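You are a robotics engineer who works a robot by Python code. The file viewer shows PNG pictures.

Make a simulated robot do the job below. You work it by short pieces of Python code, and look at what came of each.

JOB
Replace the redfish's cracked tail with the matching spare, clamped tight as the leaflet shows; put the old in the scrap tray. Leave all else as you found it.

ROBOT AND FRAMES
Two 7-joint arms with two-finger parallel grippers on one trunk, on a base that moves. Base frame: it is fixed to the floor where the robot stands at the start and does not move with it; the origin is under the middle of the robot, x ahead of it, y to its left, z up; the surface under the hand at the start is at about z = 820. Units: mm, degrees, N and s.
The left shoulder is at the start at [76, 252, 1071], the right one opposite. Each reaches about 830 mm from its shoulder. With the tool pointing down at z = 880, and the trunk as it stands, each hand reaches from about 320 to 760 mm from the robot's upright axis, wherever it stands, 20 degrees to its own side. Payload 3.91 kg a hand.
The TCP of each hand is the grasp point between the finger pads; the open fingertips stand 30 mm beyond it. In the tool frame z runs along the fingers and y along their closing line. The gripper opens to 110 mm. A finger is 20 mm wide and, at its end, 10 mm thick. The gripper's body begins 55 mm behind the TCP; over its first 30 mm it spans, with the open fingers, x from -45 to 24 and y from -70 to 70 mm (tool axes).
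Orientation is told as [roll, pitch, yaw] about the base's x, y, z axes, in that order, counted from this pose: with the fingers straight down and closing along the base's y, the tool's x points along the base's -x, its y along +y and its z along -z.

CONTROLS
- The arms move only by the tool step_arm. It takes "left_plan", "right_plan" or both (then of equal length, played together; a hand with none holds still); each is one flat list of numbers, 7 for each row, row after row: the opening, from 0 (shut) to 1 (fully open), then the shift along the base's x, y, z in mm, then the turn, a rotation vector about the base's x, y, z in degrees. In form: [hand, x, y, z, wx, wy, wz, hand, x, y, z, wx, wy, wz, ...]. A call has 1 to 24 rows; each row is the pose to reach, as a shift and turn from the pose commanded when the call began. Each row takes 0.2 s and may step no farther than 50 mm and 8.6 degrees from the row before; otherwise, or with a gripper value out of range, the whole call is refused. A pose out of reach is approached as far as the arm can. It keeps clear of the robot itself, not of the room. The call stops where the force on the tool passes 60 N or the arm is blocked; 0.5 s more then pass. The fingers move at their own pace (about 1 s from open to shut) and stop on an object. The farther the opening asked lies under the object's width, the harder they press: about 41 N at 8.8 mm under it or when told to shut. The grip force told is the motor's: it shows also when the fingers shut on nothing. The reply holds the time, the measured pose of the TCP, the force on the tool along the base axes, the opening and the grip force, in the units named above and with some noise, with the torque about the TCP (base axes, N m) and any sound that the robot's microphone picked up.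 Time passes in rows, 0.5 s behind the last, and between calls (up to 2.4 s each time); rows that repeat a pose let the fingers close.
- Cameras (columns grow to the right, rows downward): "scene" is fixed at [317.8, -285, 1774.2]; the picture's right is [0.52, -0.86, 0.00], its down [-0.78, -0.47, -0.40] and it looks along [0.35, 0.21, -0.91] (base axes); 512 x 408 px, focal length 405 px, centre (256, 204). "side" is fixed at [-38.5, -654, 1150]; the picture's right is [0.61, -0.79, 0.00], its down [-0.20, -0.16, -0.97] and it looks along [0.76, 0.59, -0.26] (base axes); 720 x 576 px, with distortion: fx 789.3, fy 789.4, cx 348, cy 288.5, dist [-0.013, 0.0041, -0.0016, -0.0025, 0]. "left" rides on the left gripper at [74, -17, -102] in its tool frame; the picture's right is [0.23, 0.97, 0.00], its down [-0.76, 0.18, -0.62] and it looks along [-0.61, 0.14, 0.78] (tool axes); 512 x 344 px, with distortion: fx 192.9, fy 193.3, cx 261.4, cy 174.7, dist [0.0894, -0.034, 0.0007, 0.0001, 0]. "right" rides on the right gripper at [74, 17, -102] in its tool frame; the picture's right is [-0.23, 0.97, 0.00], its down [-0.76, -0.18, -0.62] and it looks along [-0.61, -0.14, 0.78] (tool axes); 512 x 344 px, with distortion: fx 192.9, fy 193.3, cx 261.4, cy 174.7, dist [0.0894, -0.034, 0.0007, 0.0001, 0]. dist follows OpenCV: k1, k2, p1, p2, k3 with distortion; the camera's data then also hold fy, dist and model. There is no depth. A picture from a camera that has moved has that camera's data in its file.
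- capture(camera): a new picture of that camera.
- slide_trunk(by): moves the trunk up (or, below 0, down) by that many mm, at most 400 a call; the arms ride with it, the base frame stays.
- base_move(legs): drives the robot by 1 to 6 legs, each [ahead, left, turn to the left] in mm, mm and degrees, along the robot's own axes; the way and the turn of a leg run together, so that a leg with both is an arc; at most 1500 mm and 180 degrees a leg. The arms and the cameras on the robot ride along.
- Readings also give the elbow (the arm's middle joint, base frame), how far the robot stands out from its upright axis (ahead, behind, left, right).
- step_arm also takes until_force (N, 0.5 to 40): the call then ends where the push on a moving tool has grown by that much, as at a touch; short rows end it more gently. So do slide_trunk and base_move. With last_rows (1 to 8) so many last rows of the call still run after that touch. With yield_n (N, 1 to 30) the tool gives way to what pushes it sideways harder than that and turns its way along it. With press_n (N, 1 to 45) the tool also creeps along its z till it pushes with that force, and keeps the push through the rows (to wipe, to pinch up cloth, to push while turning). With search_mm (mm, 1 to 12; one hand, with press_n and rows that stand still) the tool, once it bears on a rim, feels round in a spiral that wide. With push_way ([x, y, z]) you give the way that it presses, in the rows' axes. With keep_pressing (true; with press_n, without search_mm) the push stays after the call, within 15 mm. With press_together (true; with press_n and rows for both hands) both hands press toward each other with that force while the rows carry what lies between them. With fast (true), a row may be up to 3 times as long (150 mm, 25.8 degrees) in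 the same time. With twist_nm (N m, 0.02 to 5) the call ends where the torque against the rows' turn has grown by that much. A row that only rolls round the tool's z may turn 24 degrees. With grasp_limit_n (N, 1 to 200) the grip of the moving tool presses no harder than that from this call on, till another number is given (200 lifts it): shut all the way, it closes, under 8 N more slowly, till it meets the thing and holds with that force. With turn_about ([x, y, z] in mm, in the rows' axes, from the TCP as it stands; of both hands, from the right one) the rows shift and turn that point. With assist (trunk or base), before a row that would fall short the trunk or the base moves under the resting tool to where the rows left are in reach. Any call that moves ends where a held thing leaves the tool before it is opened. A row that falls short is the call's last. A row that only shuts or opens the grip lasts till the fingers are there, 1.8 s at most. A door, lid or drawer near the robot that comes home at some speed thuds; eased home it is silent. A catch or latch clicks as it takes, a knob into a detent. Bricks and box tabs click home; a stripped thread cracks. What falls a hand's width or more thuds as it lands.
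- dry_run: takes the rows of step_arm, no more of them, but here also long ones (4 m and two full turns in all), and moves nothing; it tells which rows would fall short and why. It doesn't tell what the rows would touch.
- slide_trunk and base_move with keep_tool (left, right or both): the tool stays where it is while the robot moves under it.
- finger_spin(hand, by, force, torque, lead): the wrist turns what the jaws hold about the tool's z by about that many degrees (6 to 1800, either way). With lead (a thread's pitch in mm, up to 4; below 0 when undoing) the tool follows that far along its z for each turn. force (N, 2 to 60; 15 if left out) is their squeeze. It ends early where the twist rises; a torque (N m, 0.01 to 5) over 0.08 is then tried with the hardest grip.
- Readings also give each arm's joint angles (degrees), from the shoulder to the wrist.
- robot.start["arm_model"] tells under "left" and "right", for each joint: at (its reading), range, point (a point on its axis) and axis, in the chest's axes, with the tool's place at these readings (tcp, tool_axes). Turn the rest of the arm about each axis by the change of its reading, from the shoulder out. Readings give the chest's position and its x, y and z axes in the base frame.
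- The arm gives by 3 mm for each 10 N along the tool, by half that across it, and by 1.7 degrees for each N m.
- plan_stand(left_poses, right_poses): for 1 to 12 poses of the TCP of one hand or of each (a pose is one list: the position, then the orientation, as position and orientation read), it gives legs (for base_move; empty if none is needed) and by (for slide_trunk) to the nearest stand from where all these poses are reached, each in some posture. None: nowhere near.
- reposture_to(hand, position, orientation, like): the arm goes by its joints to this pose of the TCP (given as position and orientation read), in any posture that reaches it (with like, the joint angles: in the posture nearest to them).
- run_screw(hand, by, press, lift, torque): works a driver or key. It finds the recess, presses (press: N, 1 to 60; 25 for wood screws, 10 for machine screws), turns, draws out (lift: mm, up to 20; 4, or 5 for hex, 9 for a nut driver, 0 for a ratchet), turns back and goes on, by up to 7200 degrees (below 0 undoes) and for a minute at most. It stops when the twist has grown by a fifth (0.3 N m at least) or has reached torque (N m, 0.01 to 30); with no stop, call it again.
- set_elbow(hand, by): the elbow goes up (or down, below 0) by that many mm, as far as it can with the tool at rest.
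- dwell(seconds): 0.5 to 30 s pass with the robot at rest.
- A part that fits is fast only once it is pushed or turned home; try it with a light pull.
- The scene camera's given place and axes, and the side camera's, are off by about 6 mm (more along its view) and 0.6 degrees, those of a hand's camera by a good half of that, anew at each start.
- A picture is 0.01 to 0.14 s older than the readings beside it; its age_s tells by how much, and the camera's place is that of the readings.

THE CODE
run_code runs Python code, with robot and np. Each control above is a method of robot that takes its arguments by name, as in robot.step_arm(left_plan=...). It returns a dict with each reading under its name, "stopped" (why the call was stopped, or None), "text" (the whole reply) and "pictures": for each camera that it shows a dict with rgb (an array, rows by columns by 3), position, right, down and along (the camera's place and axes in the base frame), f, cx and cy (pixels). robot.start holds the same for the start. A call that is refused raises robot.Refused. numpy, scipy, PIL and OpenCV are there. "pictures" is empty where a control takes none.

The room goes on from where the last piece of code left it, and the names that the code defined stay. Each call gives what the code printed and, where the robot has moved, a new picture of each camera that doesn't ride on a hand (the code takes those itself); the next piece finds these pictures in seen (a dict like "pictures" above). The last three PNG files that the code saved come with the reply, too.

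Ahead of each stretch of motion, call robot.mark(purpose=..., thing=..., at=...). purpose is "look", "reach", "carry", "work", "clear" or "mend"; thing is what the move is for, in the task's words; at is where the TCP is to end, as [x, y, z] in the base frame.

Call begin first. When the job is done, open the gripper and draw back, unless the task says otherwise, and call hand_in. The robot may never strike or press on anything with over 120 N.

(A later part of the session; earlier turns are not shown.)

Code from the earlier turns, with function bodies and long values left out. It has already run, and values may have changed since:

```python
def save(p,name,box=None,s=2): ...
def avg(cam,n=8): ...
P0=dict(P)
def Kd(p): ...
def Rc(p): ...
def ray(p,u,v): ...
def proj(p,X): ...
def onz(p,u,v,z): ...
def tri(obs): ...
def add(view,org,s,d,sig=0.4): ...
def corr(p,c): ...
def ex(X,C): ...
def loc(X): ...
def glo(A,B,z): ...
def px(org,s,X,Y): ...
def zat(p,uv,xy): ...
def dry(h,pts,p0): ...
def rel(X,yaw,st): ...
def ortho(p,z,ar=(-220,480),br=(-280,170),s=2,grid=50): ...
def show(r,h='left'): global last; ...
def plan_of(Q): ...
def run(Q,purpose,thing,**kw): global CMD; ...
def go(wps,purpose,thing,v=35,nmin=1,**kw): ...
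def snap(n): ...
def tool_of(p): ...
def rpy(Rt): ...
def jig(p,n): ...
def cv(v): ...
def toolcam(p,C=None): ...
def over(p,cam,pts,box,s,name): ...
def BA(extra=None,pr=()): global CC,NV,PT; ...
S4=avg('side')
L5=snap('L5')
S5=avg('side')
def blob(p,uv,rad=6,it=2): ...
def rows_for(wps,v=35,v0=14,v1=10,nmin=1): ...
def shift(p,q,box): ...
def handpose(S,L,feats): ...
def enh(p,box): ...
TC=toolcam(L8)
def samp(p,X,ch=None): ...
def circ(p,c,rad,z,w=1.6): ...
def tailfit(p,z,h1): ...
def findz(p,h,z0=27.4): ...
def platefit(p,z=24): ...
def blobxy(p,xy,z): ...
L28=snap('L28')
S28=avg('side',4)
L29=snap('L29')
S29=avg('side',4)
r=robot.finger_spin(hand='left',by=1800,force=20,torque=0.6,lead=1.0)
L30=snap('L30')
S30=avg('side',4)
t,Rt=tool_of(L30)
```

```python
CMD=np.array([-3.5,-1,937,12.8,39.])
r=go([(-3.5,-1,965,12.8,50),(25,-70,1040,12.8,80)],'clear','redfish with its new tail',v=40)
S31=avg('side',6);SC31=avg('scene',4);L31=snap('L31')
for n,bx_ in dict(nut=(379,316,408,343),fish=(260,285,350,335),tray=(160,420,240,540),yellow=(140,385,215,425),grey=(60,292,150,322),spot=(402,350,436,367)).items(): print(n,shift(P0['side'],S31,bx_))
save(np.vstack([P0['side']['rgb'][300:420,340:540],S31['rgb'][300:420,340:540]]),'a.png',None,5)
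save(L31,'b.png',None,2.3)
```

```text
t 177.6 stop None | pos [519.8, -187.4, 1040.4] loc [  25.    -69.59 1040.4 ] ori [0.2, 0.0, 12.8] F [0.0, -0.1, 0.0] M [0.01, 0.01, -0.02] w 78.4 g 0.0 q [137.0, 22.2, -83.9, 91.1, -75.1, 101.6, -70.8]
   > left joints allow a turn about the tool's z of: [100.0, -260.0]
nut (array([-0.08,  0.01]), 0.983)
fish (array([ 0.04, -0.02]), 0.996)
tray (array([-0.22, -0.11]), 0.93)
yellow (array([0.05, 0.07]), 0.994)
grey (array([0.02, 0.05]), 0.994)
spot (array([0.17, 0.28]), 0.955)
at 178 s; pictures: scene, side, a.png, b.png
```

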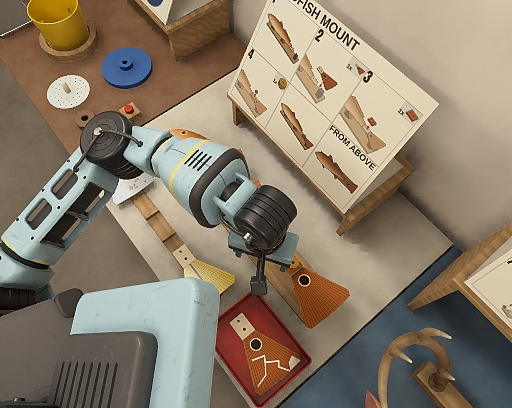

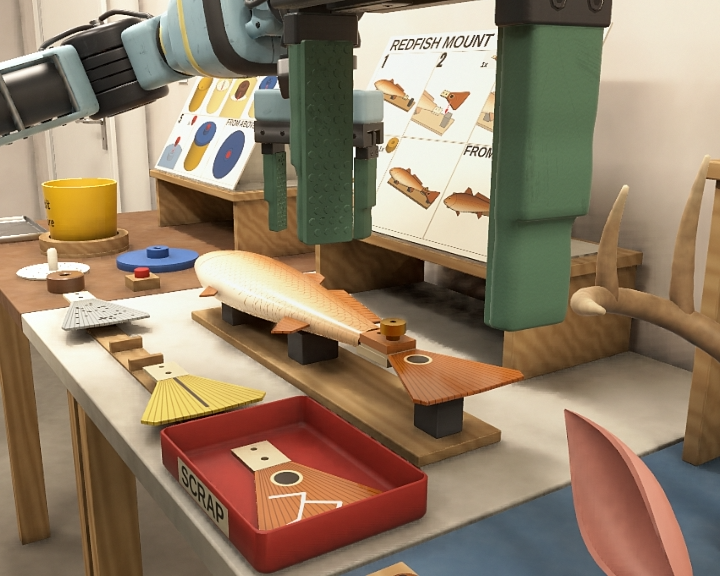

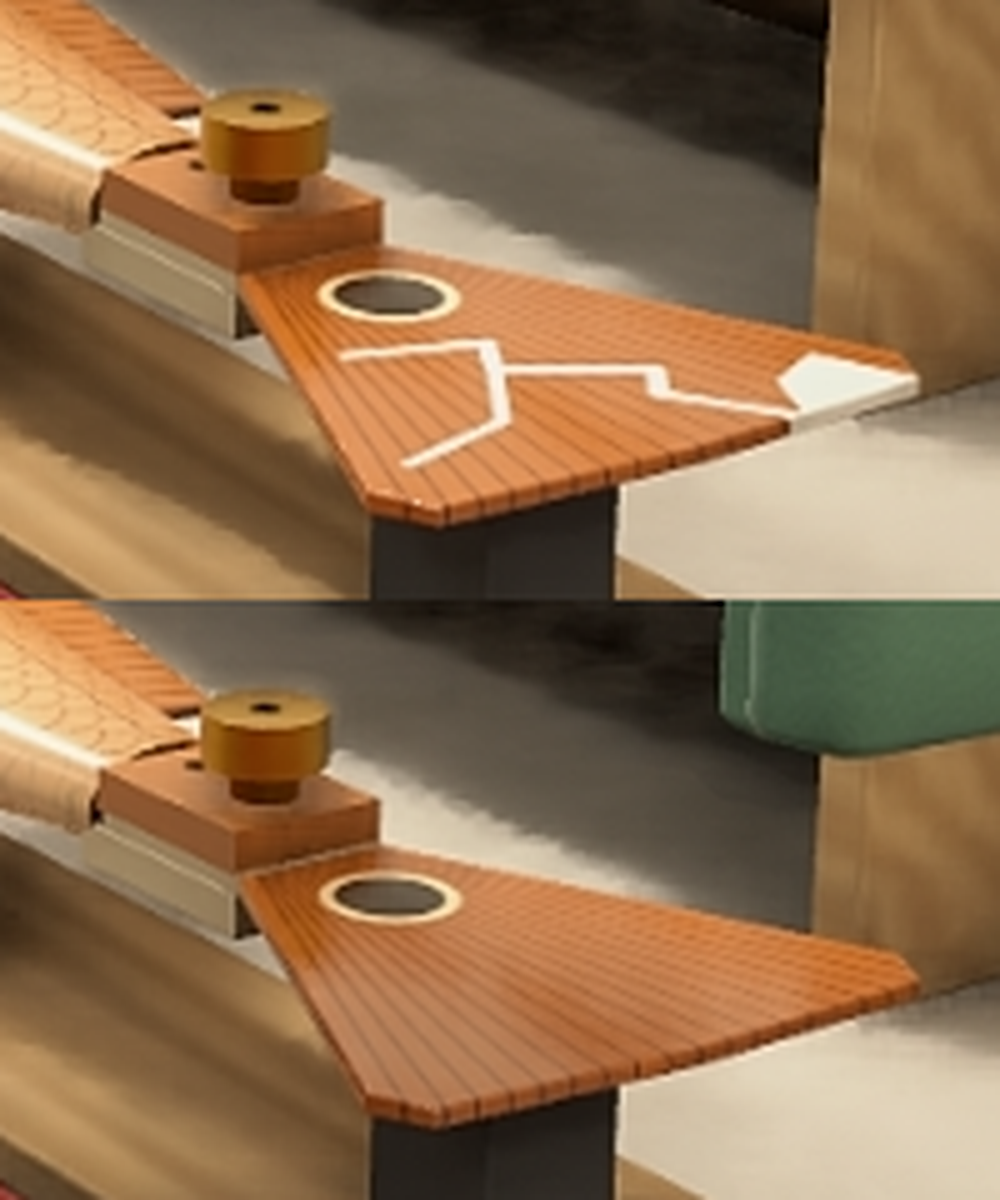

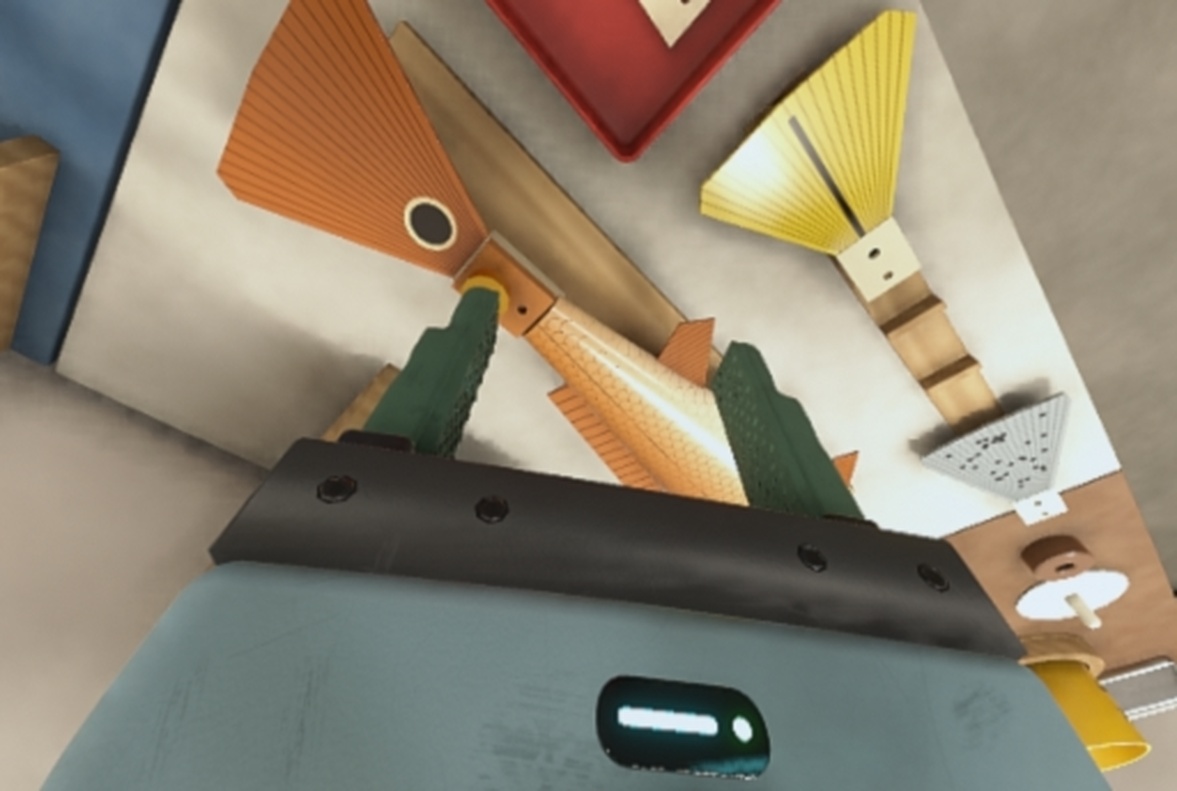

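Request:
hand_in()

```text
Handed in.
```

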